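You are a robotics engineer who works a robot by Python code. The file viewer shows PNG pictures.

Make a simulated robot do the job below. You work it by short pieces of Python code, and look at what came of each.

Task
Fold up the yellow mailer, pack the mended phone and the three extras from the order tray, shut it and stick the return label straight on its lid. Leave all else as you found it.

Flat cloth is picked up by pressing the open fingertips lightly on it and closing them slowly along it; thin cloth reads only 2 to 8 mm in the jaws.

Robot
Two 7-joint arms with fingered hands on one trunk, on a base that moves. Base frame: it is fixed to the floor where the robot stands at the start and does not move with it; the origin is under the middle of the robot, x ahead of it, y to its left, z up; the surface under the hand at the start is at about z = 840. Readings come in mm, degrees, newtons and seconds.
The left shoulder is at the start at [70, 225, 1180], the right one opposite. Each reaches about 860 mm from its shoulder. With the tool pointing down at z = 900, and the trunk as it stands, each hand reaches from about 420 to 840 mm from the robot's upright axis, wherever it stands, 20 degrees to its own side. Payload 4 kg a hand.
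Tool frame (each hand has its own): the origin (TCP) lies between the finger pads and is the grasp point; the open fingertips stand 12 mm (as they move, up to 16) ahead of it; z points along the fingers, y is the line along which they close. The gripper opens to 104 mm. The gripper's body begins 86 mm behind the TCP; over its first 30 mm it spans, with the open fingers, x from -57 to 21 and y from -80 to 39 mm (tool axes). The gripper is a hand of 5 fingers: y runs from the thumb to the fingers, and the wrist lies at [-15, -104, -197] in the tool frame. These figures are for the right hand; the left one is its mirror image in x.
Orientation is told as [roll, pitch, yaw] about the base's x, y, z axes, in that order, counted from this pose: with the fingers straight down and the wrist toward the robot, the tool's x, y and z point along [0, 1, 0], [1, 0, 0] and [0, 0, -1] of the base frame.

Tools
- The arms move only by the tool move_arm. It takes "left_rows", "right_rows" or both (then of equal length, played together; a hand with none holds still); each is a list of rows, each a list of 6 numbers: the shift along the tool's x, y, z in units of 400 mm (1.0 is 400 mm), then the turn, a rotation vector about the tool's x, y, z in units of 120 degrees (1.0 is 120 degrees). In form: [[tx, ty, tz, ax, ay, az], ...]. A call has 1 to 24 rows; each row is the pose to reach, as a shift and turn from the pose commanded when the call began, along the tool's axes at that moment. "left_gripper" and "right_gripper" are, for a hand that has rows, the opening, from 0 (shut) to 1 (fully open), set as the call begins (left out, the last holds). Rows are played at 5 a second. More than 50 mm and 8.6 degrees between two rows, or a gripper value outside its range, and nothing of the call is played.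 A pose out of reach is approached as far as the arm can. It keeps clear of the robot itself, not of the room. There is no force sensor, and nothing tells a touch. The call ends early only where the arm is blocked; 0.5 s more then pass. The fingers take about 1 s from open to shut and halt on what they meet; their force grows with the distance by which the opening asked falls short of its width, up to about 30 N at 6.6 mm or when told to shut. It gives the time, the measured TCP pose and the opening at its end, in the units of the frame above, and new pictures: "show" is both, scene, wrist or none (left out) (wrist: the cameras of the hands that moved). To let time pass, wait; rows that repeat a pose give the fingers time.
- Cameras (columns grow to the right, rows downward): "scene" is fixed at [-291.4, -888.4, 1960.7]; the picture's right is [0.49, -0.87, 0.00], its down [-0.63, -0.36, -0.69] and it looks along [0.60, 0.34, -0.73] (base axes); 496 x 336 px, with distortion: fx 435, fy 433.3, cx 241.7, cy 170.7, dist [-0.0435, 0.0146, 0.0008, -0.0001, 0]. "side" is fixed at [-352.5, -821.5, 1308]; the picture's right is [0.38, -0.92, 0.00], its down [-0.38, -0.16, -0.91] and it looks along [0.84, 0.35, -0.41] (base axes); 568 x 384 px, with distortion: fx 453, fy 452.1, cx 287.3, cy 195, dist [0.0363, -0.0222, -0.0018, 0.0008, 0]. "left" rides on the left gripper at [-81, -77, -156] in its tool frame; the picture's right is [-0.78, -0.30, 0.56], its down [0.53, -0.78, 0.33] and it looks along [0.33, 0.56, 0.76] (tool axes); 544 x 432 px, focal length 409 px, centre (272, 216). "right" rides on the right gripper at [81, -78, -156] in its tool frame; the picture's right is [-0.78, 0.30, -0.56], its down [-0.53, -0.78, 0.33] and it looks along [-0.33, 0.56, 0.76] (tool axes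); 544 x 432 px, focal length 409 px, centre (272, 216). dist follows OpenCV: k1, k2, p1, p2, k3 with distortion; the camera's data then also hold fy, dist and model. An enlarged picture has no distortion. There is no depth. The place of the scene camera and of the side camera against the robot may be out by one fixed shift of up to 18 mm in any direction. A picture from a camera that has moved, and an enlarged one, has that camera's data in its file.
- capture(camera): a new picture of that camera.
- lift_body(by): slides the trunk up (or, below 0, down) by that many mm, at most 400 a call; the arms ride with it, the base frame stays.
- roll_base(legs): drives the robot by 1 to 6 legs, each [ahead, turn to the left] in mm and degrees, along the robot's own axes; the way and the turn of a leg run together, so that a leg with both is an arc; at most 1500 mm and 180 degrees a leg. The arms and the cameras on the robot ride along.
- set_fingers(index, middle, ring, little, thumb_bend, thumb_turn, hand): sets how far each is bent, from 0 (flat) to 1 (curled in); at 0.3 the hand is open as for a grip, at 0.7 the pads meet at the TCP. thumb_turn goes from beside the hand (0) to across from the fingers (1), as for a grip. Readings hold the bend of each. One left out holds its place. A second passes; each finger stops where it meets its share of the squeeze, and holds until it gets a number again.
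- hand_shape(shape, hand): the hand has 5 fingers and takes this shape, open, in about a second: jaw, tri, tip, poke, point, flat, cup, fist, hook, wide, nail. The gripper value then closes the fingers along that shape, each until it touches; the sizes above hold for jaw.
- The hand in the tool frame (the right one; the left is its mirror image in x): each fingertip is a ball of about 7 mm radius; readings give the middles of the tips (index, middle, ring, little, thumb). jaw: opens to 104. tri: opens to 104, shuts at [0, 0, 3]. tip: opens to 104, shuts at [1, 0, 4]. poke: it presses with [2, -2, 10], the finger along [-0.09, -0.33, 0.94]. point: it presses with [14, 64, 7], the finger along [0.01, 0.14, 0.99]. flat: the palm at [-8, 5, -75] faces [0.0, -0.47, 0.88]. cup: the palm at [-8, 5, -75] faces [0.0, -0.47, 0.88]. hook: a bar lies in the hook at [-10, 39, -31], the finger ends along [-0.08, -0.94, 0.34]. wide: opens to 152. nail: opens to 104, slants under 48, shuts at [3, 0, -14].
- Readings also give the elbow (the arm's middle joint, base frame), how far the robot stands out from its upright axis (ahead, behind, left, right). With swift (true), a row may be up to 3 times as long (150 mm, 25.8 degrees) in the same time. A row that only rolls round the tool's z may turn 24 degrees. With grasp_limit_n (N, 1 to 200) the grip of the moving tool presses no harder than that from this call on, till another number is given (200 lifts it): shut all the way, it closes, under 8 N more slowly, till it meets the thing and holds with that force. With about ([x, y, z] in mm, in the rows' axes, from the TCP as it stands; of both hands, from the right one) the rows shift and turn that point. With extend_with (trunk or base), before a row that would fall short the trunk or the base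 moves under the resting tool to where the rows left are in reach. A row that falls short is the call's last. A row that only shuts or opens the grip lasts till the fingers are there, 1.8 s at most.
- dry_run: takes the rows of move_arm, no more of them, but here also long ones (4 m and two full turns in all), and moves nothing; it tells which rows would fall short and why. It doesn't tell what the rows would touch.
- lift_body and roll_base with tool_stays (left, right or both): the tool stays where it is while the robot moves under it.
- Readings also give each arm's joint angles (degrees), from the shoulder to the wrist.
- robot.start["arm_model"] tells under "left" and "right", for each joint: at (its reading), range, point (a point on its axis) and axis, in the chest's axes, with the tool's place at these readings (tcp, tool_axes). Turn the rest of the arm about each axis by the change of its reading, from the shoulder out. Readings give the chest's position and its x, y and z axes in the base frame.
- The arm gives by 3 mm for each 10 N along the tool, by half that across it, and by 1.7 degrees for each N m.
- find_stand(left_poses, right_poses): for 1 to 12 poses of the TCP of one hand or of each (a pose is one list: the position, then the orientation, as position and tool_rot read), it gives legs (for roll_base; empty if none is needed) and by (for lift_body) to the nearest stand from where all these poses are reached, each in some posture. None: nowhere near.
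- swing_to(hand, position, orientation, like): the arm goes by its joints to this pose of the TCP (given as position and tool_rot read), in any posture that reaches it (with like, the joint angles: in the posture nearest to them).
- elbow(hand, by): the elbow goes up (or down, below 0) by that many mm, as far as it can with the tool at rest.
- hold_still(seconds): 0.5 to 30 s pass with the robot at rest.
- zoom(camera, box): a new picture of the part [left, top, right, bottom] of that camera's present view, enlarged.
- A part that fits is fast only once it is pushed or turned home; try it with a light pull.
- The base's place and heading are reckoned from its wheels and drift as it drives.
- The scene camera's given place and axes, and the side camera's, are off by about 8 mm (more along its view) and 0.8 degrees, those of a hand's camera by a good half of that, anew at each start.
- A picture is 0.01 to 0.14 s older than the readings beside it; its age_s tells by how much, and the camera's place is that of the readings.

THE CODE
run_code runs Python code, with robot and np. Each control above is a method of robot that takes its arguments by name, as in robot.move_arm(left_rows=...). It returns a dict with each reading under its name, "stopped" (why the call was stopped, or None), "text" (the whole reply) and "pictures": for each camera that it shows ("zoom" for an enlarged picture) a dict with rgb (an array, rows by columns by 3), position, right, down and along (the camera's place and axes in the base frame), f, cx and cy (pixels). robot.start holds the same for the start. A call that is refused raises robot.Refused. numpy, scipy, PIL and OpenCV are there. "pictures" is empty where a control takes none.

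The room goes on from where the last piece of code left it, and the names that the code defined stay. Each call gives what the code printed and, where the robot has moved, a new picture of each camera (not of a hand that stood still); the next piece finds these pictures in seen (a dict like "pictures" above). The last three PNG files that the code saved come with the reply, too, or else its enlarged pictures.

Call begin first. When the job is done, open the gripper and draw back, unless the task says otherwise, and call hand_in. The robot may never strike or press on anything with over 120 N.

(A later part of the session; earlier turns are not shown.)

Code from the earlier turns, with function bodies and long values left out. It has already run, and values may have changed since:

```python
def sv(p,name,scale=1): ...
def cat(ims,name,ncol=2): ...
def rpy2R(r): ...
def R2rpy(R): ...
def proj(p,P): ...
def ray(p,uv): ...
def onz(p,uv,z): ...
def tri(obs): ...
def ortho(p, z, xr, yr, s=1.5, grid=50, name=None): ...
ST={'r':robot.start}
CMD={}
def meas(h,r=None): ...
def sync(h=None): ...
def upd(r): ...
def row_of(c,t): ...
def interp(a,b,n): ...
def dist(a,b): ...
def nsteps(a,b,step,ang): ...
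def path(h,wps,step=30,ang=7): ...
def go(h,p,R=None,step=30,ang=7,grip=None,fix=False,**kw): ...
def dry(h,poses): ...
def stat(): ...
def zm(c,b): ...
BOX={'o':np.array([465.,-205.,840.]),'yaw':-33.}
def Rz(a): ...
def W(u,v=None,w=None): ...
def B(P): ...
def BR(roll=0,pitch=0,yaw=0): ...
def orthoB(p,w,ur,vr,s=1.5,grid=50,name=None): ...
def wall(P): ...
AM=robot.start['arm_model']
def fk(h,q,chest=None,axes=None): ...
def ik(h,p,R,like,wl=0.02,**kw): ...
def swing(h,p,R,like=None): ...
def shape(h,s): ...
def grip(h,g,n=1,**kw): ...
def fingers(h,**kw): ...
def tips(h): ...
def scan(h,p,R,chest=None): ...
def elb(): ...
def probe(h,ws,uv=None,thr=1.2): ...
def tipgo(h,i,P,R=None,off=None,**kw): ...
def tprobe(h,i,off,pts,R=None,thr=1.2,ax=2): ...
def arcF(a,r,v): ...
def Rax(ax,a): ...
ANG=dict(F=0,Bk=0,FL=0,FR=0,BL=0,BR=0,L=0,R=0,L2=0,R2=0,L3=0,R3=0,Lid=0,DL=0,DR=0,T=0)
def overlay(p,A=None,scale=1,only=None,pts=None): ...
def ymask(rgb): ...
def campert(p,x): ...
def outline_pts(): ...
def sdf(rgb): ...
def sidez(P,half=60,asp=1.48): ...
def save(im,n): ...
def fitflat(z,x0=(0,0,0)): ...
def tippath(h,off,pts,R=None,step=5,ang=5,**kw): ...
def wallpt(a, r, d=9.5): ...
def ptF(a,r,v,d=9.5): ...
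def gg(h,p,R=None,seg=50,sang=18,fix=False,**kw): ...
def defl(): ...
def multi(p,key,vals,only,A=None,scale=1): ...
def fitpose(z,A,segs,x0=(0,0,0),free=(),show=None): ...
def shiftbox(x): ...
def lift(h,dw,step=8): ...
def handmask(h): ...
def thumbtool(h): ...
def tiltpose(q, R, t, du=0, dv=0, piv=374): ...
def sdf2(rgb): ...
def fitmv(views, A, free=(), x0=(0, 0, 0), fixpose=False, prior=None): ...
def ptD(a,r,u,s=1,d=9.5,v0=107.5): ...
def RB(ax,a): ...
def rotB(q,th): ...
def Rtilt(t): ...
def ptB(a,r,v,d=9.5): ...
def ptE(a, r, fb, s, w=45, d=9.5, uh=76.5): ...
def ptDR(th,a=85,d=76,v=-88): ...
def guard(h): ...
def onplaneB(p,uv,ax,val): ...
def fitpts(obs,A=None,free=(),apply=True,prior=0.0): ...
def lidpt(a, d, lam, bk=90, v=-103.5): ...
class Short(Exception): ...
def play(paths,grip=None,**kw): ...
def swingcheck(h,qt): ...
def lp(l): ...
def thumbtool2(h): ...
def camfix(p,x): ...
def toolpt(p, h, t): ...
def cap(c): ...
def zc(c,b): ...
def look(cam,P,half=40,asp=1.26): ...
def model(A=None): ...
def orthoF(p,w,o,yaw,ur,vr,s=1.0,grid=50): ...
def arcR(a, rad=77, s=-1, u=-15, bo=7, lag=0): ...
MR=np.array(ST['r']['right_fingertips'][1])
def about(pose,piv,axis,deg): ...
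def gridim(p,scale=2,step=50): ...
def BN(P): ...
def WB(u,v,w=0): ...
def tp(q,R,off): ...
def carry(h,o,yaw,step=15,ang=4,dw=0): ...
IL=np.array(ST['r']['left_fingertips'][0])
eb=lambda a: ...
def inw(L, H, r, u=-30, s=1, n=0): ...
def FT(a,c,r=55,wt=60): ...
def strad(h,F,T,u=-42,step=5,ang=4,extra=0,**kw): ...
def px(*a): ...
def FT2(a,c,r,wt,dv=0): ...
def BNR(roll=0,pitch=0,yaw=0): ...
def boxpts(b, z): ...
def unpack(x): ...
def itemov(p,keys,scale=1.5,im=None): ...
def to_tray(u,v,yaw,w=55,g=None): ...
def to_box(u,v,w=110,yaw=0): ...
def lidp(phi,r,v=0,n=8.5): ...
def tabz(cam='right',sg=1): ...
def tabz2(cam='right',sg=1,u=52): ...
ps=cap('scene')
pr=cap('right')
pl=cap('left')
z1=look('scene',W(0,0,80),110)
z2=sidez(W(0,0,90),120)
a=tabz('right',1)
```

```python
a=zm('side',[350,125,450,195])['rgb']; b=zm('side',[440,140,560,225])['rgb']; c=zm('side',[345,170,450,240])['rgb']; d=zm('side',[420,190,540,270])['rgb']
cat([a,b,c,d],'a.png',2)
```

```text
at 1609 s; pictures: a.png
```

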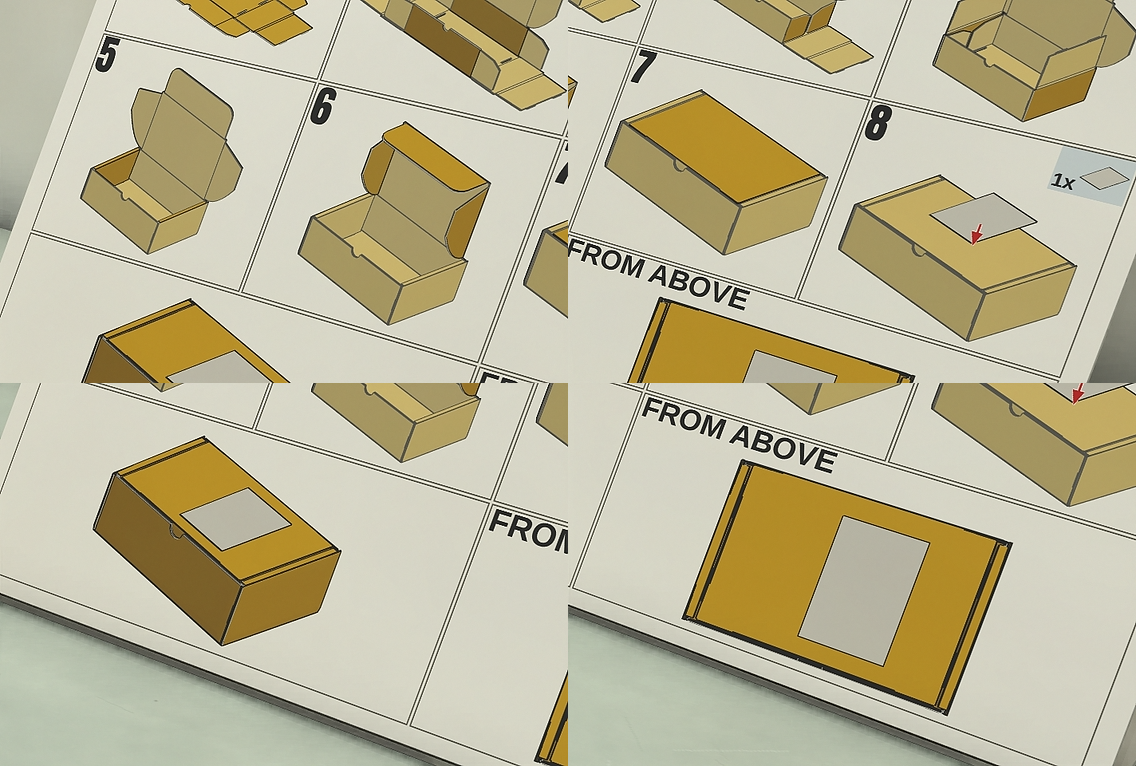

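```python
print(B(CMD['left'][0]) if isinstance(CMD['left'],(tuple,list)) else CMD['left'])
print(np.round(tips('left'),1))
go('left',W(-40,115,27),BR(0,0,-90),step=3)
print(np.round(tips('left'),1))
grip('left',0.25,grasp_limit_n=200)
print(np.round(tips('left'),1)); stat()
pr=cap('right'); 
cat([look('right',W(0,105,30),70)['rgb'],look('left',W(-40,110,60),70)['rgb']],'a.png',2)
```

```text
[-40.  116.   20.5]
[[ 389.  -159.   863.9]
 [ 405.2 -166.9  864.8]
 [ 419.6 -172.8  868.1]
 [ 432.9 -178.9  880.2]
 [ 400.6 -144.5  865. ]]
[[ 388.9 -159.   864.5]
 [ 405.2 -166.9  865.2]
 [ 419.6 -172.8  868.5]
 [ 432.9 -179.   880.5]
 [ 402.1 -144.9  866. ]]
[[ 387.5 -165.6  861.5]
 [ 402.2 -172.4  862.1]
 [ 418.9 -178.8  866.4]
 [ 431.3 -184.4  877.8]
 [ 408.6 -129.7  863.2]]
left [400.7, -148.4, 866.0] [0.2, 0.5, -111.7] w 27.9 j [21.9, 23.4, -20.0, 87.1, 63.3, -87.9, -69.6] elb [207.4, 133.3, 1026.3] err [ 1.2 -0.2 -1. ]
right [277.4, -342.0, 1000.0] [-0.1, -0.2, 17.4] w 98.1 j [71.9, 44.5, -91.1, 124.8, 43.8, -59.6, 49.9] elb [3.0, -643.4, 1225.1] err [ 0.3 -1.3  0. ]
base [-112.1, -111.8, -22.2] chest [-110.8, -116.3, 1301.9] t 1611.9
at 1612 s; pictures: scene, left, side, a.png
```

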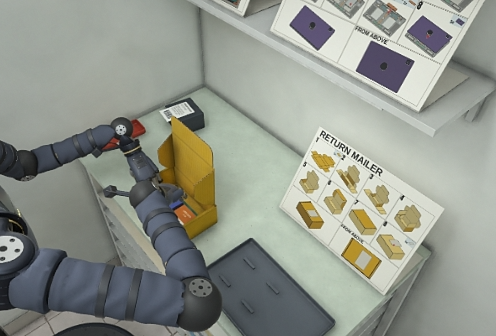

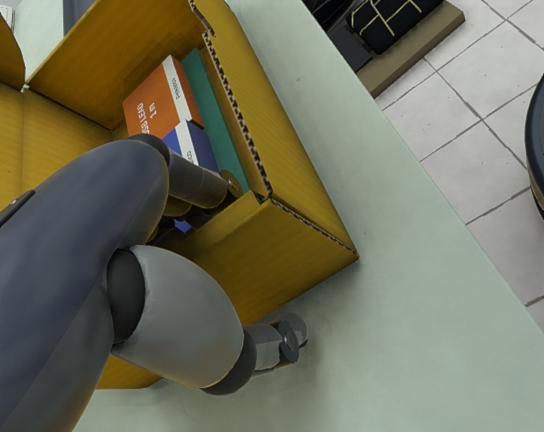

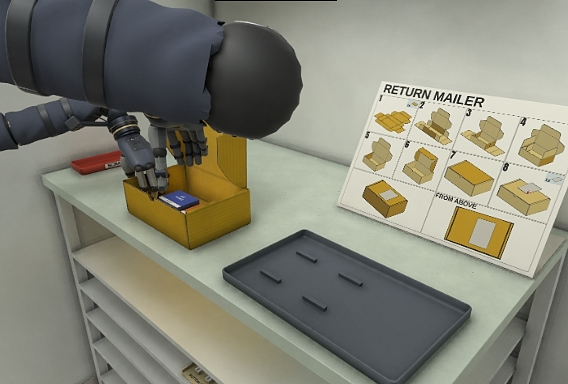

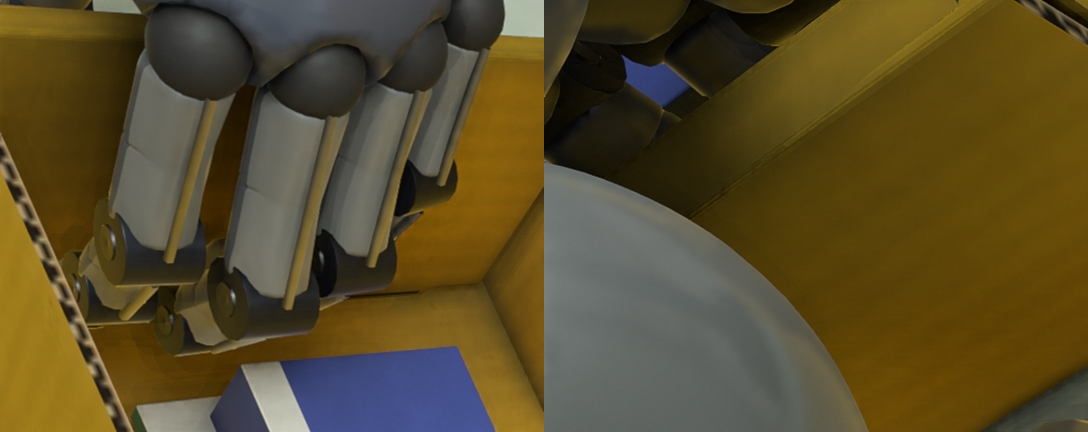

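```python
grip('left',0.36)
go('left',W(-40,112,60),BR(0,0,-90),step=8)
go('left',W(-40,112,130),BR(0,0,-90),step=14)
stat()
a=tabz('right',1)
b=look('right',W(0,105,30),75)['rgb']
cat([a,b],'a.png',2)
```

```text
left [397.0, -150.6, 969.2] [0.2, 0.5, -111.7] w 38.5 j [28.1, 24.6, -17.3, 97.9, 67.2, -99.2, -57.4] elb [238.6, 127.6, 1043.1] err [-1.4  0.4 -0.8]
right [277.5, -341.8, 999.9] [-0.1, -0.2, 17.4] w 98.1 j [71.9, 44.5, -91.1, 124.8, 43.8, -59.6, 49.9] elb [3.0, -643.4, 1225.1] err [ 0.4 -1.1 -0.1]
base [-112.1, -111.8, -22.2] chest [-111.7, -116.2, 1301.4] t 1615.9
at 1616 s; pictures: scene, left, side, a.png
```

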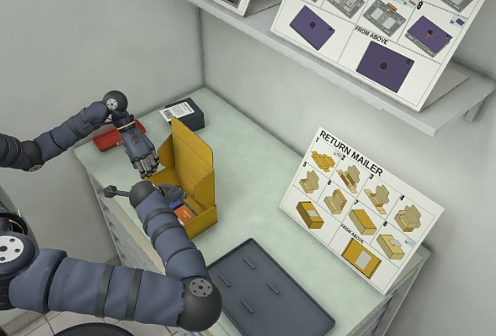

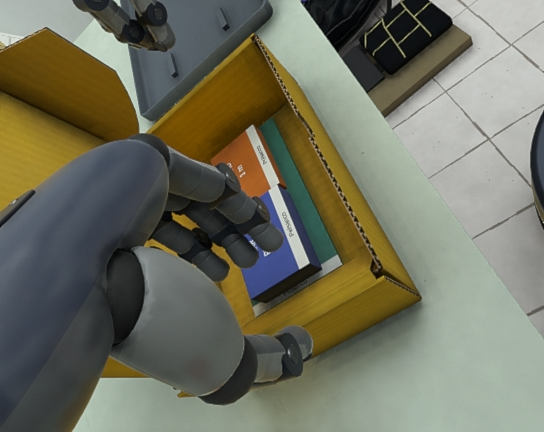

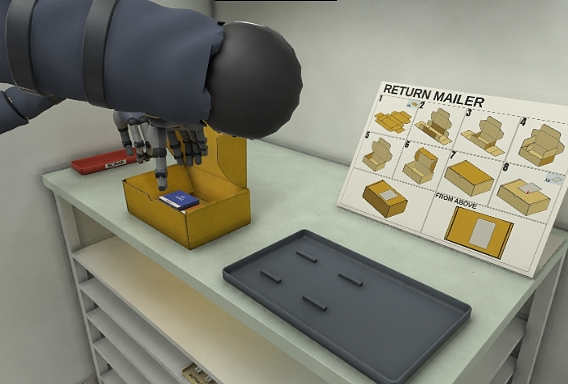

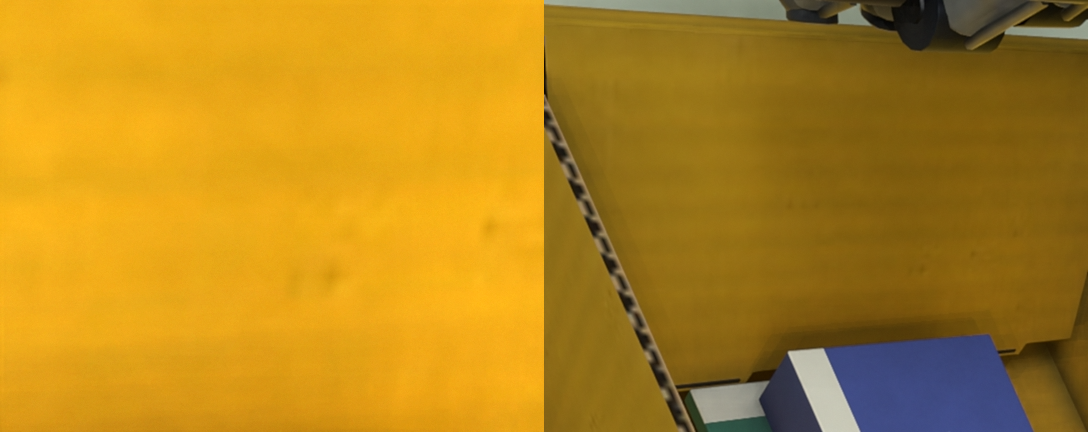

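```python
go('left',W(-40,150,170),BR(0,0,-90),step=20)
pr=cap('right')
a=look('right',W(0,80,15),60); b=look('right',W(-60,105,70),30); c=look('left',W(-75,110,70),30); d=sidez(W(-40,105,50),55)
cat([a['rgb'],b['rgb'],c['rgb'],d['rgb']],'a.png',2)
```

```text
at 1617 s; pictures: scene, left, side, a.png
```

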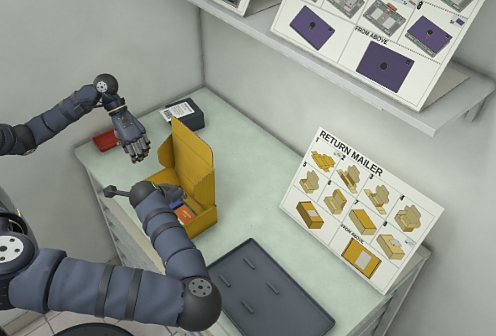

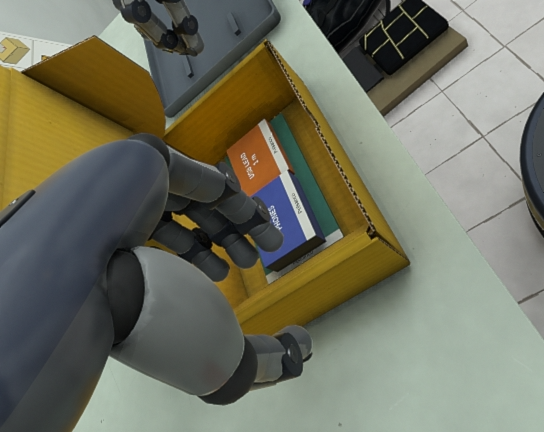

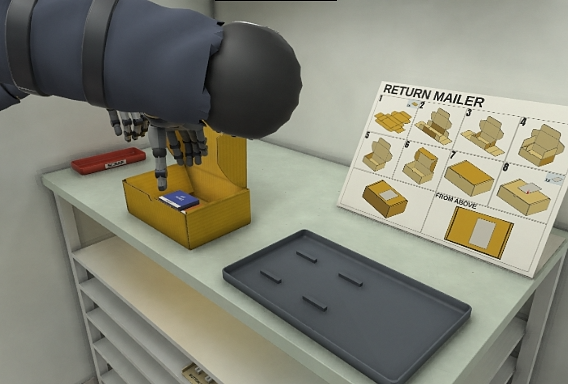

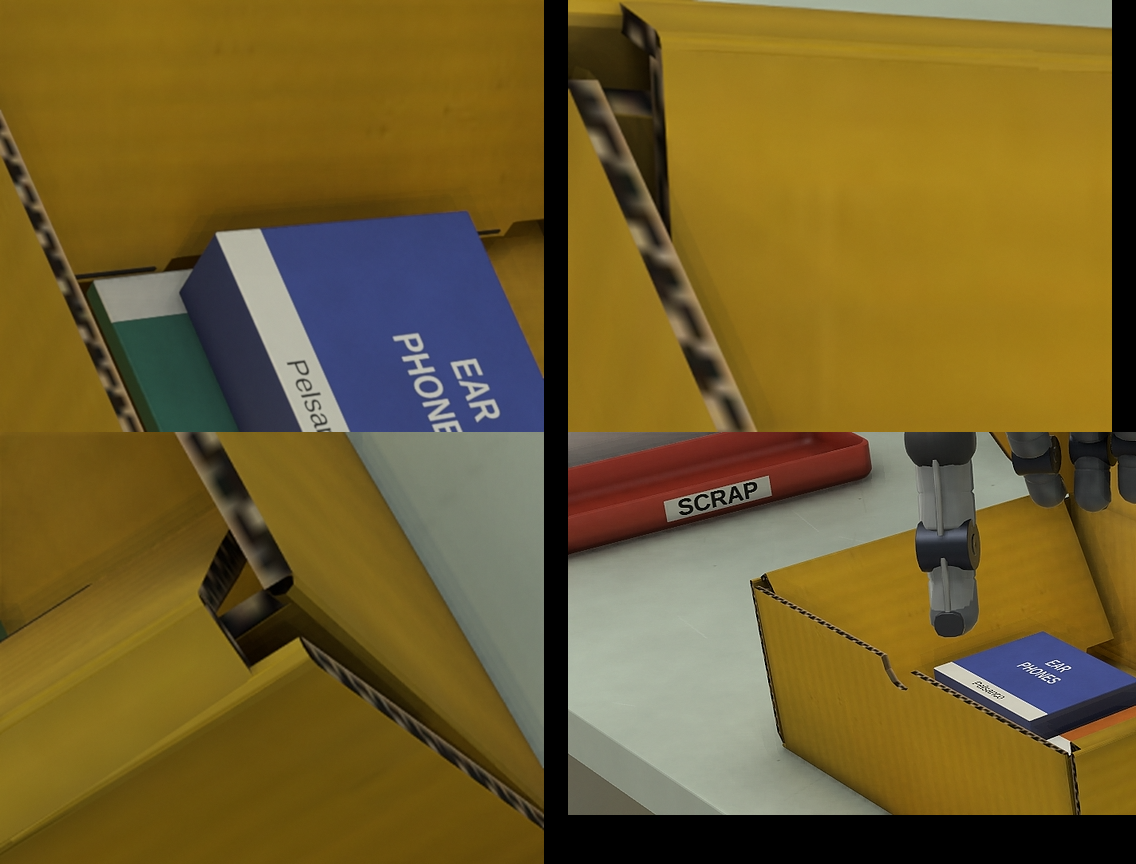

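```python
for nm,(pb,pc) in {'outer':((54,5),(250,236)),'inner':((93,42),(200,165)),'Fcorner':((28,80),(290,148)),}.items():
    r=tri([(b,pb),(c,pc)])
    print(nm,r if not isinstance(r,tuple) else (np.round(B(r[0]),1),r[1:]))
print(ANG)
print(model().keys())
print(np.round(B(np.array(model()['F'])),1) if True else '')
for k in model():
    if k.startswith('L') and k!='Lid': print(k,np.round(B(np.array(model()[k])),1).tolist())
```

```text
outer (array([-75. , 115.1,  79.5]), ([array([2.5, 0.5]), array([ 1.8, -0.2])],))
inner (array([-74.8, 109.5,  82.4]), ([array([2.5, 0.5]), array([ 1.8, -0.2])],))
Fcorner (array([-79.5, 109.6,  77.9]), ([array([-10.2,  -0.1]), array([-10. ,   2.4])],))
{'F': np.float64(86.3235833484848), 'Bk': 89, 'FL': 90, 'FR': 90, 'BL': 90, 'BR': 90, 'L': 90, 'R': 90, 'L2': 0, 'R2': 32, 'L3': 0, 'R3': 32, 'Lid': np.float64(-2.5806819222532402), 'DL': np.float64(105.27256922680557), 'DR': np.float64(94.15570742836508), 'T': 0, 'tilt': 0, 'roll': 0, 'dw': 0, 'piv': 1, 'RH': 180, 'LH': 180}
dict_keys(['base', 'F', 'Bk', 'Lid', 'T', 'FL', 'BL', 'DL', 'L', 'L2', 'L3', 'slotL1', 'slotL-1', 'FR', 'BR', 'DR', 'R', 'R2', 'R3', 'slotR1', 'slotR-1'])
[[-492.7  -30.5 -838. ]
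 [-497.3  -32.3 -760.7]
 [-535.9   65.4 -760.7]
 [-539.6   76.8 -772.6]
 [-544.8   87.7 -760.7]
 [-583.4  185.3 -760.7]
 [-578.7  187.2 -838. ]]
L [[-581.7, 186.5, -838.1], [-581.7, 186.5, -760.6], [-436.6, 243.9, -760.6], [-436.6, 243.9, -838.1]]
L2 [[-578.1, 189.6, -762.1], [-575.7, 183.5, -762.1], [-439.0, 237.6, -762.1], [-441.4, 243.6, -762.1]]
L3 [[-576.2, 184.9, -760.6], [-573.9, 185.8, -836.6], [-441.9, 238.0, -836.6], [-439.5, 239.0, -760.6]]
at 1617 s; pictures: none, as the robot has not moved
```

```python
pr=cap('right'); pl=cap('left'); pd=sidez(W(0,0,50),125)
cat([overlay(pr,scale=1.5,only=['F','Bk','base']),overlay(pl,scale=1.5,only=['F','Bk','base']),overlay(pd,scale=1.43,only=['F','Bk','base'])],'a.png',2)
print(np.round(model()['F'],1), np.round(model()['Bk'],1), np.round(model()['base'],1))
```

```text
[[ -75.  -117.     2. ]
 [ -80.  -117.    79.3]
 [ -80.   -12.    79.3]
 [ -79.2    0.    67.4]
 [ -80.    12.    79.3]
 [ -80.   117.    79.3]
 [ -75.   117.     2. ]] [[  75.  -117.     1.9]
 [  76.4 -117.    79.4]
 [  76.4  117.    79.4]
 [  75.   117.     1.9]] [[ -76.5 -119.     3.4]
 [ -76.5  119.     3.4]
 [  76.5  119.     3.4]
 [  76.5 -119.     3.4]]
at 1617 s; pictures: a.png
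```

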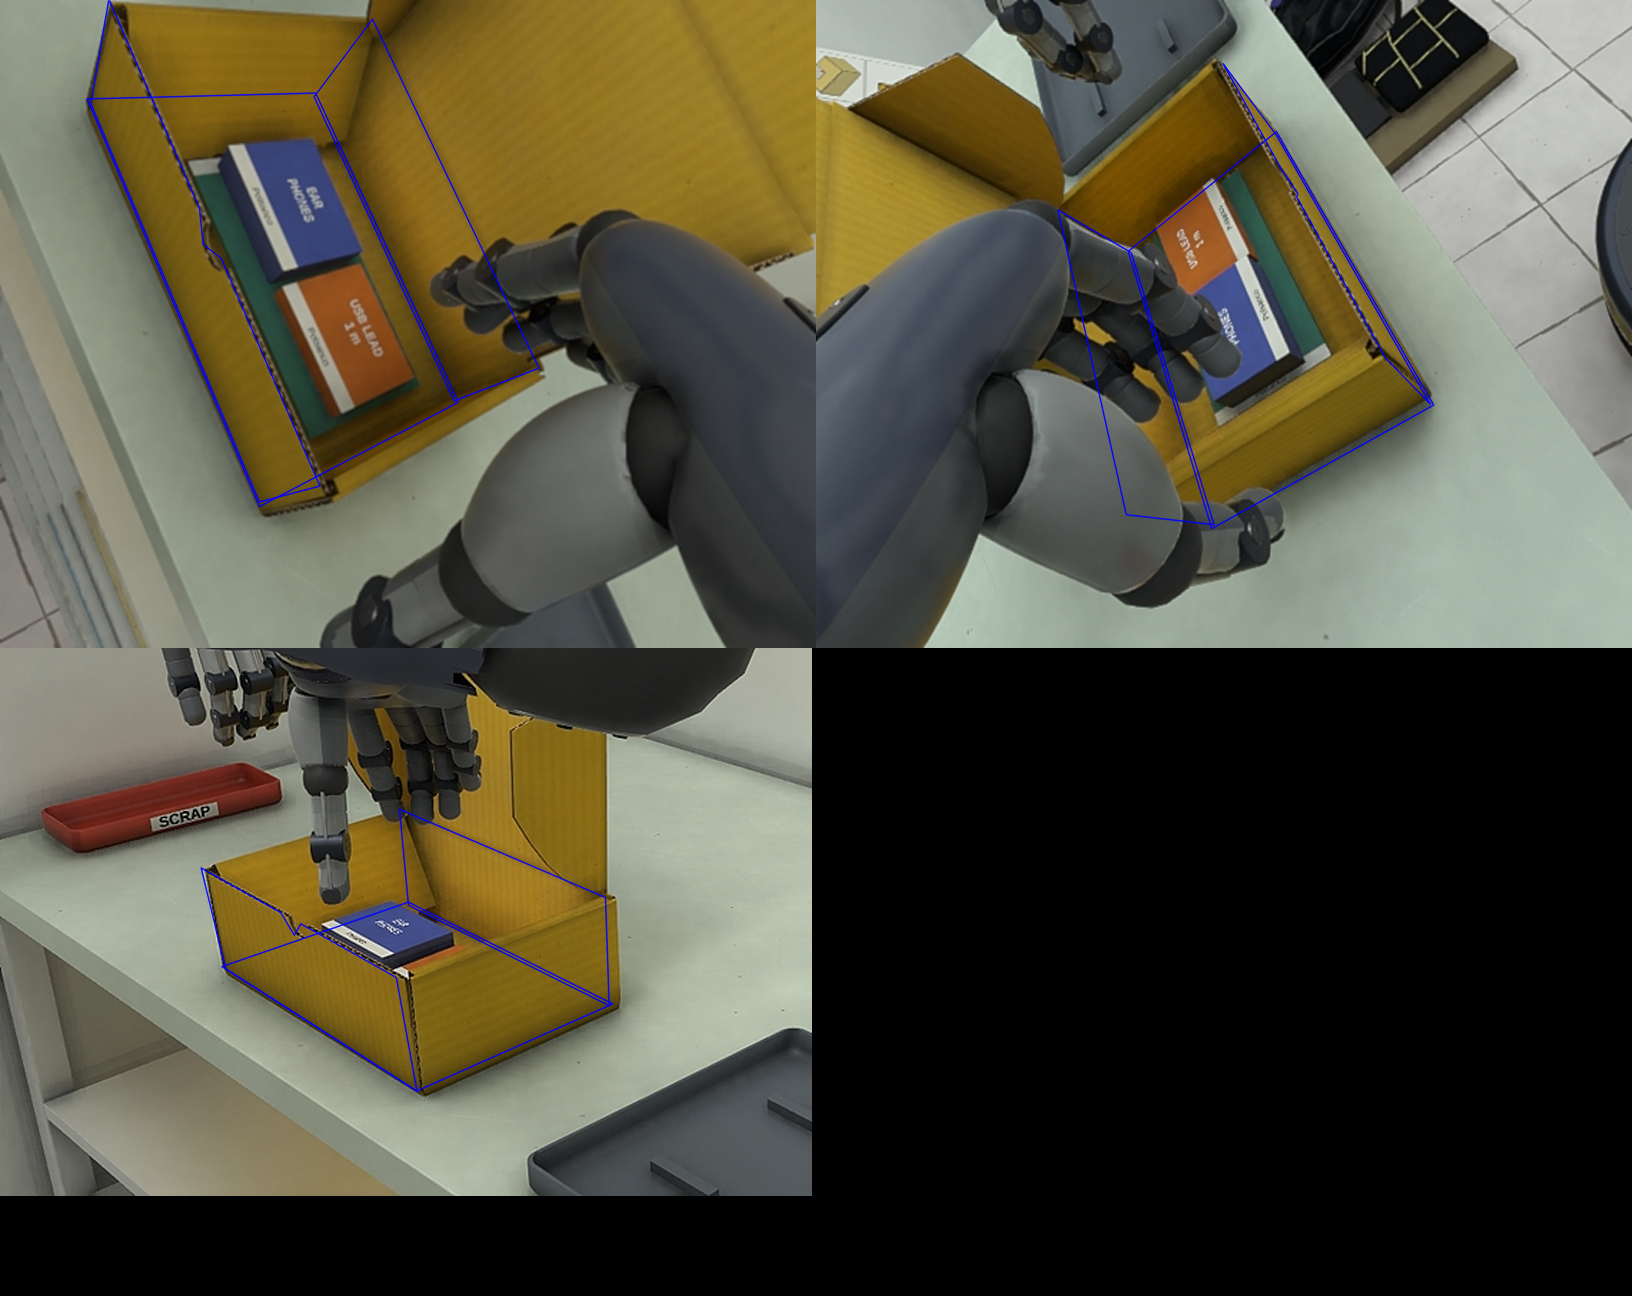

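```python
obs=[(pr,('F',1),np.array([324,491])/1.5),(pr,('F',0),np.array([263,509])/1.5),(pr,('F',5),np.array([114,7])/1.5),(pr,('F',6),np.array([91,102])/1.5),
(pl,('F',5),np.array([1372-816,350])/1.5),(pl,('F',1),np.array([1218-816,63])/1.5),(pl,('base',1),np.array([1431-816,398])/1.5),
(pd,('F',1),np.array([404,976-648])/1.43),(pd,('F',0),np.array([419,1091-648])/1.43),(pd,('F',5),np.array([206,869-648])/1.43),(pd,('F',6),np.array([226,969-648])/1.43),(pd,('Bk',1),np.array([611,897-648])/1.43)]
fitpts(obs,free=('F',))
for nm,(pb,pc) in {'outer':((54,5),(250,236)),'inner':((93,42),(200,165))}.items():
    r=tri([(b,pb),(c,pc)]); print(nm,np.round(B(r[0]),1))
# inner wall bottom edge from right cam + side cam
print(BOX,ANG['F'])
for R in [BR(0,-35,90),BR(0,-45,75),BR(0,-45,60),BR(0,35,-90),BR(35,0,0),BR(-35,0,0)]:
    print('z',np.round(Rz(-BOX['yaw'])@R[:,2],2),'y',np.round(Rz(-BOX['yaw'])@R[:,1],2),'x',np.round(Rz(-BOX['yaw'])@R[:,0],2))
```

```text
fit [-0.2 -3.1  0.2 87.9] res [[1.8, 0.1], [-0.2, -0.6], [0.5, -0.5], [0.5, 3.9], [3.1, 1.5], [0.4, 0.2], [0.4, 0.5], [-0.3, 1.0], [1.1, 1.2], [-0.2, -0.2], [0.7, 1.0], [-1.4, 1.0]]
outer [-74.3 118.5  79.5]
inner [-74.1 112.9  82.4]
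{'o': array([ 393.1, -272.7,  840. ]), 'yaw': np.float64(-21.325076576834498)} 87.93520460837698
z [ 0.   0.6 -0.8] y [0.  0.8 0.6] x [-1.  0.  0.]
z [ 0.2  0.7 -0.7] y [0.2 0.7 0.7] x [-1.   0.3  0. ]
z [ 0.3  0.6 -0.7] y [0.3 0.6 0.7] x [-0.9  0.5  0. ]
z [-0.   0.6 -0.8] y [ 0.  -0.8 -0.6] x [1. 0. 0.]
z [ 0.   0.6 -0.8] y [ 1. -0.  0.] x [-0.   0.8  0.6]
z [-0.  -0.6 -0.8] y [ 1. -0.  0.] x [-0.   0.8 -0.6]
at 1617 s; pictures: none, as the robot has not moved
```

```python
RL=BR(0,8,-90); RR=BR(0,25,90)
for h,q,R,off in [('left',(-30,111.5,88),RL,IL),('left',(-30,128,65),RL,IL),('right',(-25,100,50),RR,MR),('right',(-25,60,120),RR,MR),('right',(-25,100,50),BR(0,20,75),MR)]:
    p,_=tp(q,R,off); r=ik(h,p,R,np.array(ST['r'][h+'_joint angles'],float)); print(h,q,B(p).round(),r)
print(AM['right']['range'])
```

```text
left (-30, 111.5, 88) [-17. 173.  97.] (array([ 32.2,  32.1, -24.9,  89.7,  68. , -94.4, -62.3]), np.float64(0.0022348804678230605))
left (-30, 128, 65) [-17. 190.  74.] (array([ 30.4,  33. , -24.5,  86.9,  68. , -92.1, -66.4]), np.float64(0.0028575085498917484))
right (-25, 100, 50) [-37.  -4.  77.] (array([ 69.3,   8. , -89.6,  76. ,  75.3, -71.6, -22.8]), np.float64(0.02959161754317562))
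right (-25, 60, 120) [-37. -44. 147.] (array([ 75.3,  15.9, -86.2,  86.4,  80.2, -77.6, -21.3]), np.float64(0.025020677493406557))
right (-25, 100, 50) [-64.   0.  68.] (array([ 68.9,  13. , -93.1,  86. ,  70.1, -64.1,  -0.8]), np.float64(0.022474381365334428))
[[-66.0, 170.0], [-23.0, 147.0], [-147.0, 147.0], [2.0, 144.0], [-164.0, 164.0], [-115.0, 115.0], [-172.0, 172.0]]
at 1617 s; pictures: none, as the robot has not moved
```

```python
go('left',W(-20,195,170),RL,step=20)
shape('left','point'); print(np.round(ST['r']['left_fingertips'],1))
gg('right',W(-60,-80,190),RR)
shape('right','flat'); print(np.round(ST['r']['right_fingertips'],1))
tippath('left',IL,[(-25,140,120),(-25,136,68)],RL,step=12)
tippath('right',MR,[(-25,55,110),(-25,70,62)],RR,step=12)
print(B(tips('left')).round(1)); print(B(tips('right')).round(1)); stat(); print(elb())
```

```text
[[-15.1  67.6  -1.6]
 [  9.7  -7.2 -55.4]
 [ 24.4  -9.6 -60.2]
 [ 37.7 -11.3 -60.7]
 [-17.9  32.8 -26.4]]
[[ 11.5  93.  -20.7]
 [-11.7 101.8 -14.1]
 [-32.4  92.3 -19.2]
 [-53.8  73.  -34. ]
 [ 48.   52.6 -44.7]]
[[-25.8 137.9  68. ]
 [ -3.  199.2 135.4]
 [ 12.1 200.4 141.2]
 [ 24.  199.7 144.9]
 [-31.5 164.6  99.4]]
[[-46.5  58.9  68.3]
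 [-25.4  70.2  61.6]
 [ -3.8  63.6  68.4]
 [ 19.2  49.4  89.5]
 [-75.6  36.1 107.4]]
left [453.8, -82.3, 916.7] [0.3, 7.9, -111.3] w 95.9 j [32.3, 36.2, -28.0, 85.8, 71.6, -89.5, -66.8] elb [256.2, 177.4, 1083.0] err [-0.5  1.8 -0.4]
right [347.0, -291.7, 928.3] [0.0, 24.7, 68.5] w 0.0 j [76.7, 12.8, -98.8, 80.9, 83.3, -64.9, -21.9] elb [140.4, -519.3, 1227.1] err [ 0.7 -0.3 -0.8]
base [-112.1, -111.8, -22.2] chest [-111.2, -115.8, 1304.2] t 1629.3
132
at 1629 s; pictures: scene, right, left, side
```

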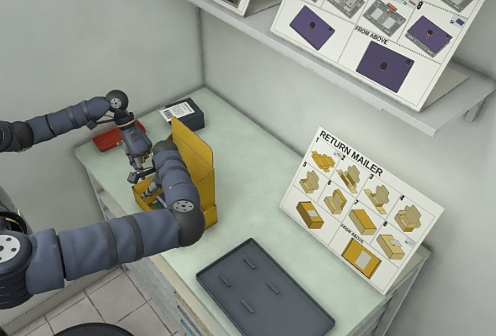

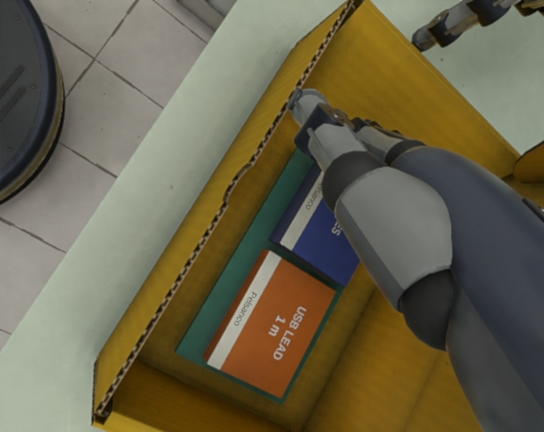

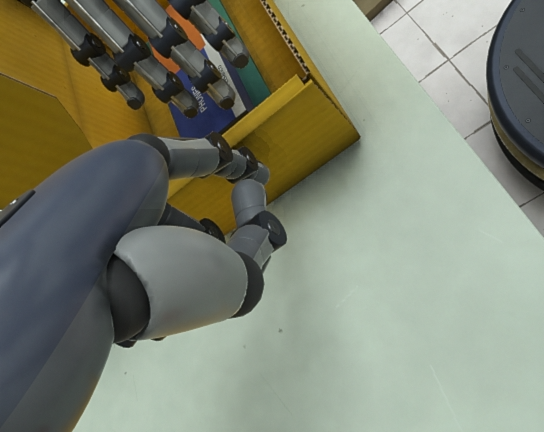

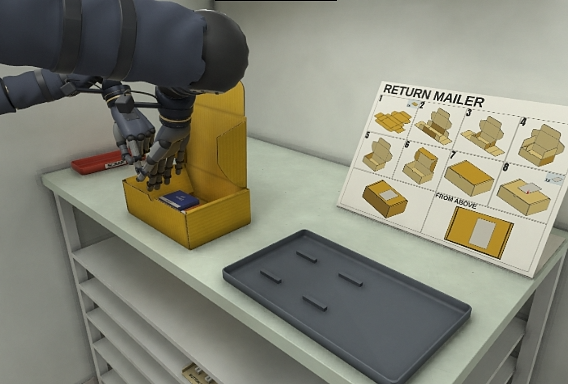

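```python
tippath('left',IL,[(-25,127,62)],RL,step=4)
print(B(tips('left'))[0].round(1))
for q in [(-25,86,50),(-25,93,45),(-25,98,40),(-25,101,37)]:
    tippath('right',MR,[q],RR,step=3)
    print(q,B(tips('right'))[1].round(1),B(tips('left'))[0].round(1),np.round(ST['r']['right_fingertips'][1],1))
c=look('left',W(-75,112,75),25); b=look('right',W(-60,112,70),35)
cat([c['rgb'],b['rgb']],'a.png',2)
```

```text
[-24.1 129.5  62.5]
(-25, 86, 50) [-25.4  83.3  49.6] [-24.7 128.8  62. ] [-10.5 104.3 -17.1]
(-25, 93, 45) [-24.4  91.9  44. ] [-24.6 127.7  62.2] [-11.1 105.2 -18.4]
(-25, 98, 40) [-24.5  98.7  43.1] [-24.7 127.9  62.1] [-11.1 105.7 -22.9]
(-25, 101, 37) [-24.9 102.6  39.5] [-24.7 127.8  62.2] [-10.  107.2 -20.5]
at 1635 s; pictures: scene, right, left, side, a.png
```

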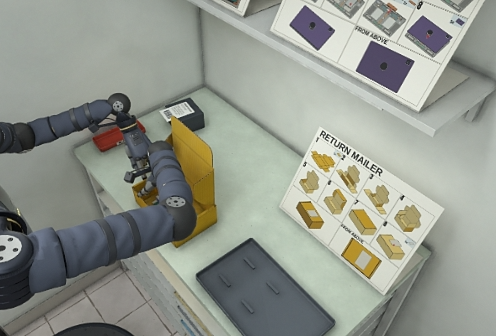

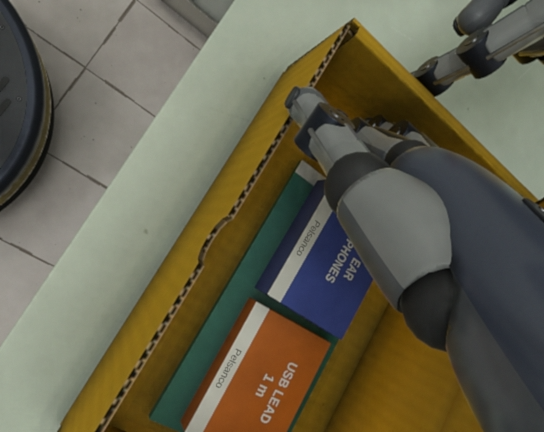

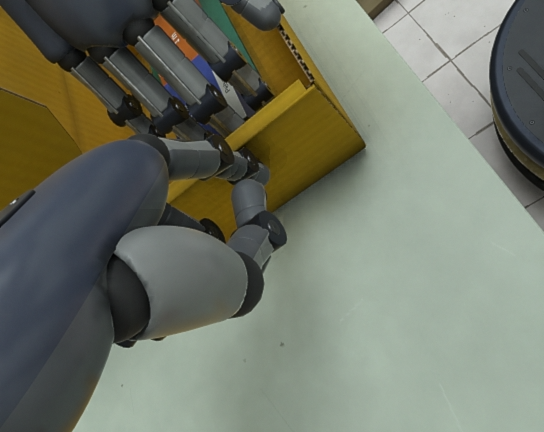

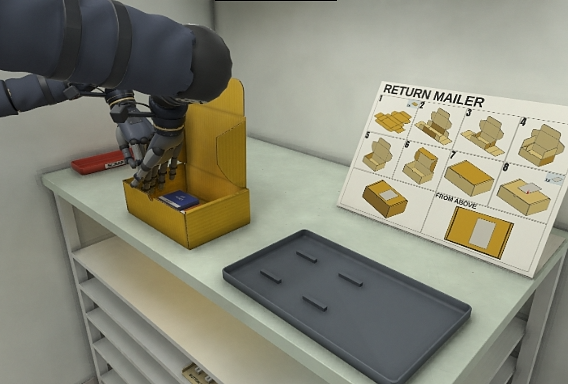

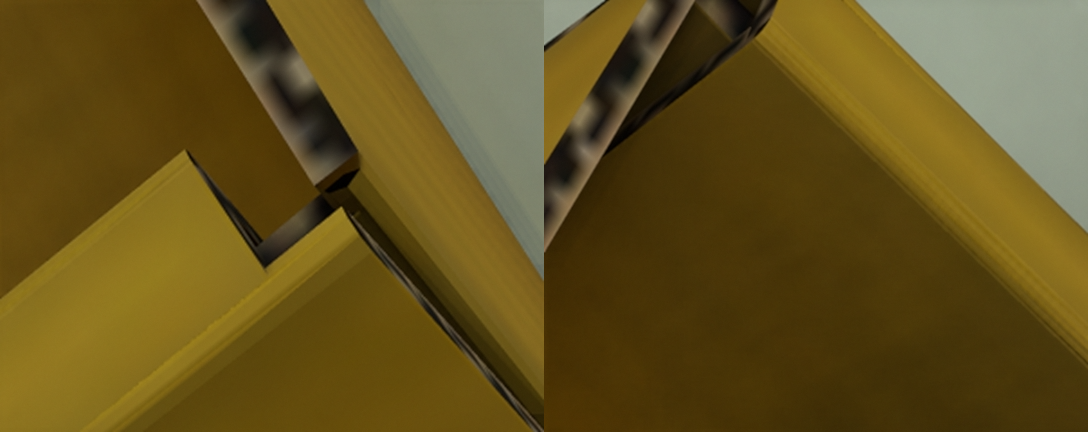

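```python
def avg(h,n=4):
    T=[];P=[]
    for i in range(n):
        upd(robot.hold_still(seconds=0.5)); T.append(B(tips(h))); P.append(B(meas(h)[0])-B(CMD[h][0]))
    return np.mean(T,0),np.mean(P,0)
b0=look('right',W(-62,106,8),22); c0=look('left',W(-76,119,3),15)
tippath('right',MR,[(-25,103,36)],RR,step=2)
print(B(tips('right'))[1].round(1),B(tips('left'))[0].round(1),np.round(ST['r']['right_fingertips'][1],1))
b1=look('right',W(-62,106,8),22); c1=look('left',W(-76,119,3),15)
cat([overlay(b0,only=['slotL1','slotL-1','L3']),overlay(b1,only=[]) if False else b1['rgb'],overlay(c0,only=['base']),overlay(c1,only=['base'])],'a.png',2)
print(model()['slotL1'],model()['slotL-1'])
```

```text
[-24.9 101.9  38. ] [-24.8 128.1  61.6] [-10.8 104.5 -18.9]
[[ 25.  111.    3.4]
 [ 56.  111.    3.4]
 [ 56.  116.    3.4]
 [ 25.  116.    3.4]] [[-25.  111.    3.4]
 [-56.  111.    3.4]
 [-56.  116.    3.4]
 [-25.  116.    3.4]]
at 1636 s; pictures: scene, left, side, a.png
```

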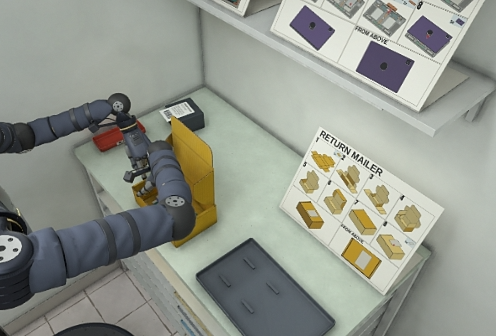

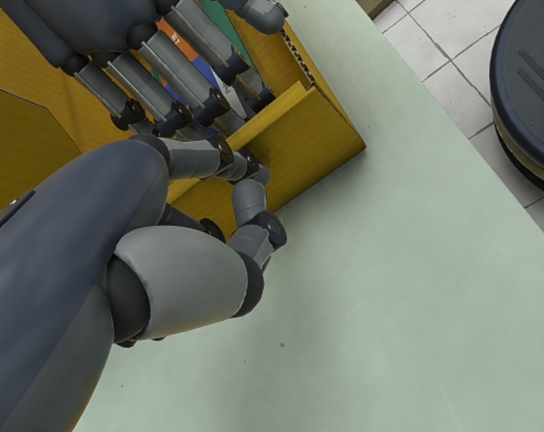

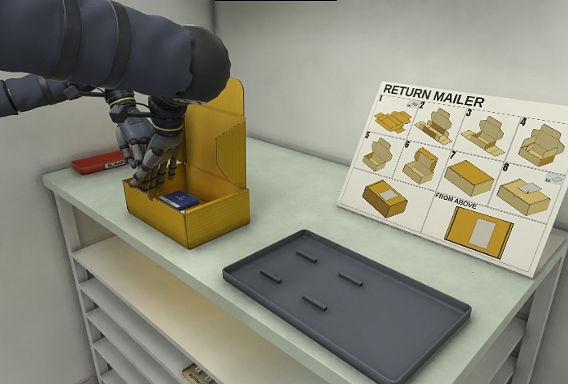

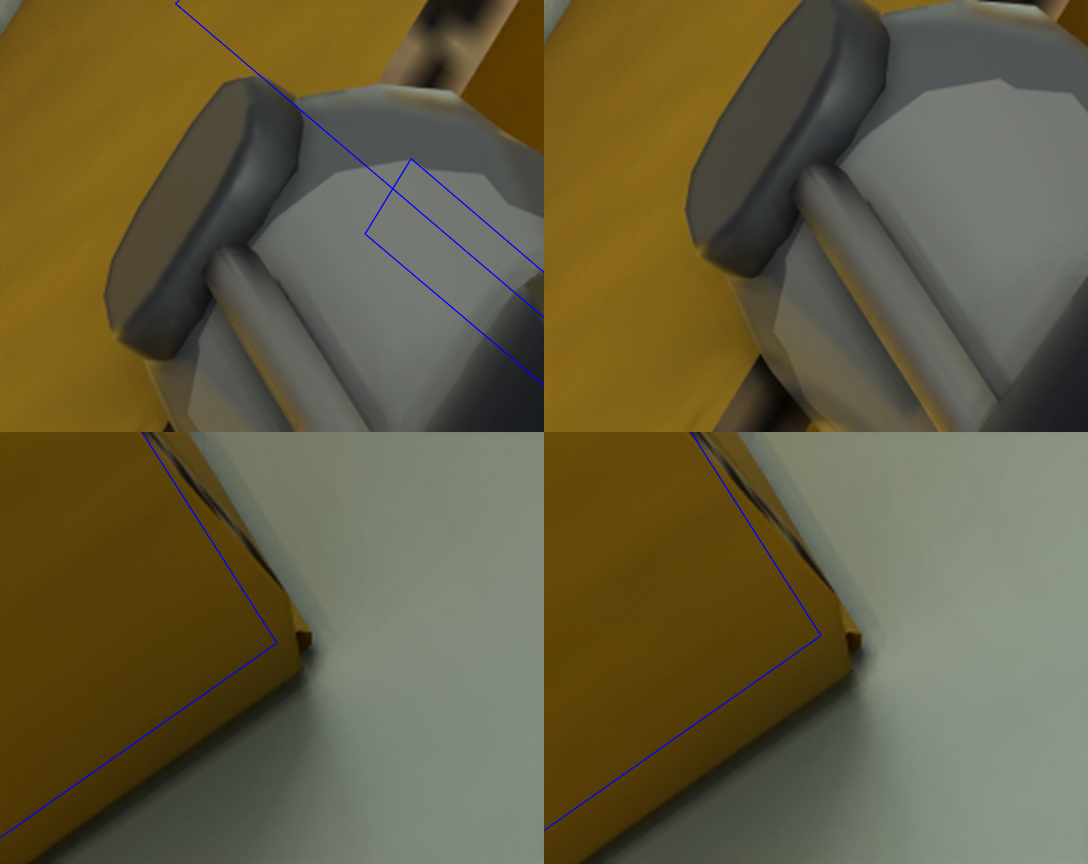

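```python
print(B(tips('right')).round(1)); print([ (k,v) for k,v in ST['r'].items() if k.startswith('right') and 'bend' in k or 'finger' in k and 'tips' not in k])
fingers('right',thumb_turn=0.7,thumb_bend=0.0)
print(B(tips('right')).round(1))
b1=look('right',W(-50,106,12),30); pr=cap('right')
cat([overlay(b1,only=['slotL1','slotL-1','L3']),b1['rgb']],'a.png',2)
```

```text
[[-46.8  92.9  44.6]
 [-24.9 101.9  38. ]
 [ -3.8  97.2  44.5]
 [ 19.2  83.   65.4]
 [-76.   70.5  84.7]]
[('right_bend', [0.01, 0.01, 0.01, 0.0, 0.32, 0.0])]
[[ -46.6   93.4   42.3]
 [ -24.9   97.9   33.2]
 [  -3.7   97.7   43.2]
 [  19.2   83.7   64.3]
 [-137.5    5.   123.2]]
at 1638 s; pictures: scene, right, side, a.png
```

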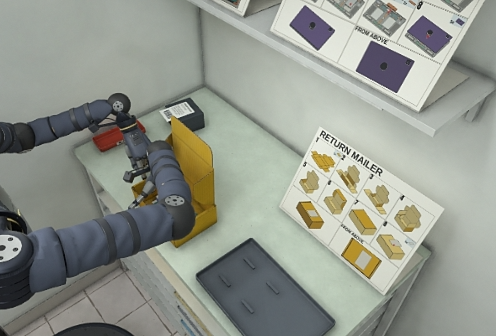

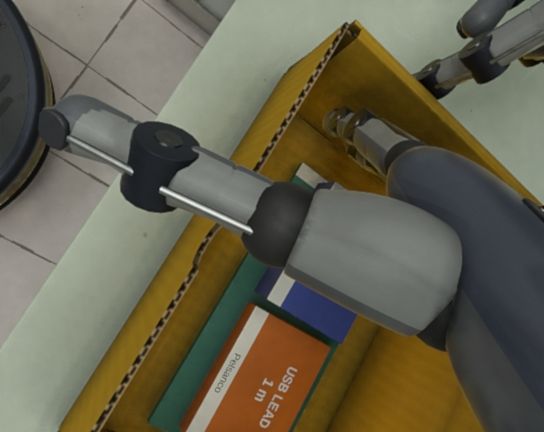

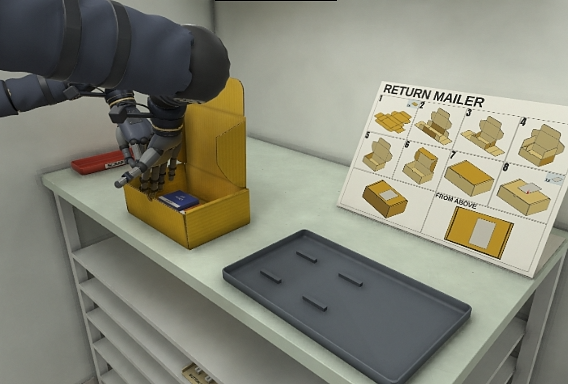

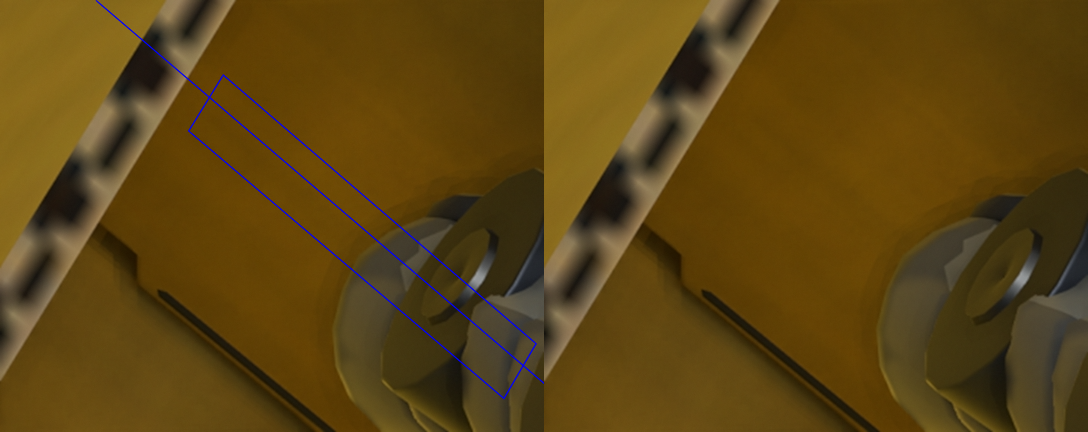

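```python
ims=[]
for q in [(-25,106,37),(-25,109,38),(-25,112,39)]:
    tippath('right',MR,[q],RR,step=2)
    print(q,B(tips('right'))[:3].round(1).tolist(),B(tips('left'))[0].round(1),ST['r']['right_bend'])
    b1=look('right',W(-50,106,12),30); ims.append(overlay(b1,only=['slotL-1']))
cat(ims,'a.png',3)
```

```text
(-25, 106, 37) [[-45.9, 95.3, 44.0], [-25.4, 98.3, 34.1], [-3.0, 99.6, 44.8]] [-25.1 127.9  61.1] [0.03, 0.02, 0.01, 0.0, 0.33, 0.17]
(-25, 109, 38) [[-46.2, 97.1, 43.8], [-24.5, 101.0, 34.3], [-3.3, 101.5, 44.6]] [-26.1 128.2  61.8] [0.03, 0.03, 0.01, 0.0, 0.35, 0.16]
(-25, 112, 39) [[-45.5, 99.7, 44.7], [-23.8, 103.5, 35.2], [-2.6, 104.0, 45.5]] [-25.6 126.9  61.4] [0.03, 0.03, 0.01, 0.0, 0.35, 0.16]
at 1640 s; pictures: scene, right, left, side, a.png
```

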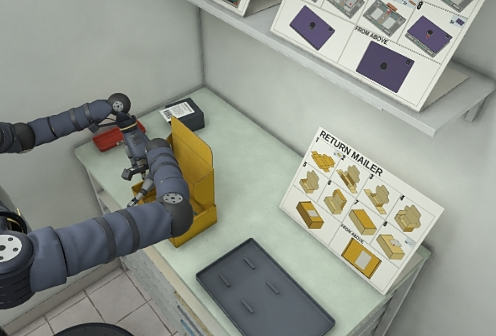

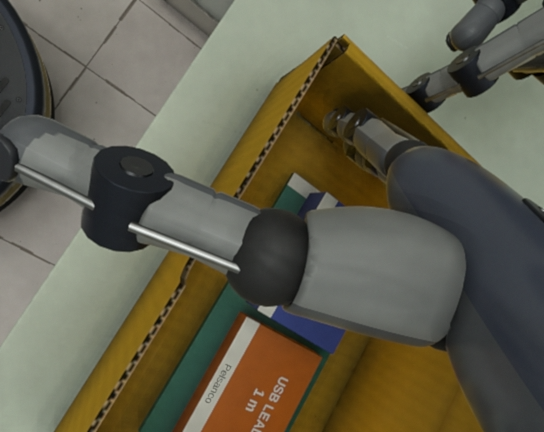

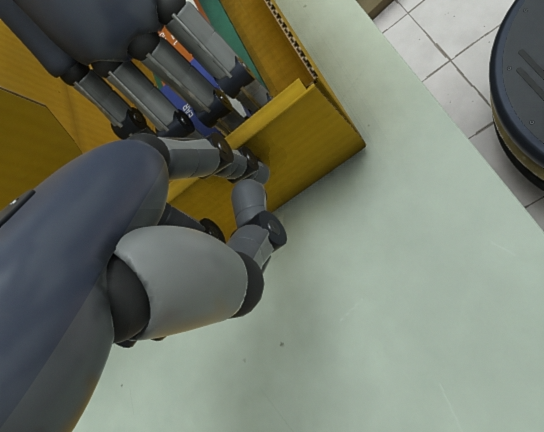

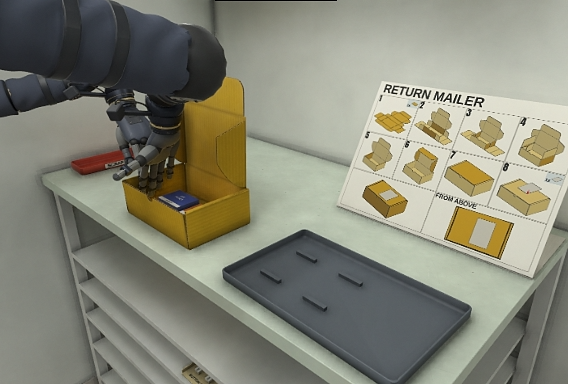

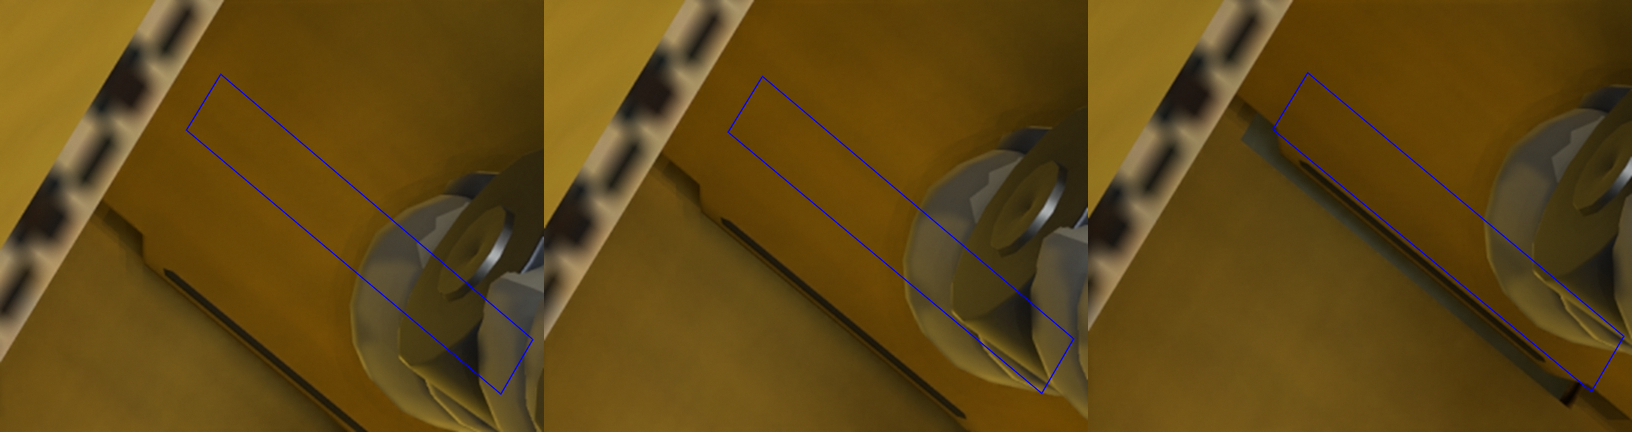

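```python
c=look('left',W(-75,112,78),20); b=look('right',W(-72,114,78),20)
cat([gridim(c,1.5),gridim(b,1.5)],'a.png',2)
```

```text
at 1640 s; pictures: a.png
```

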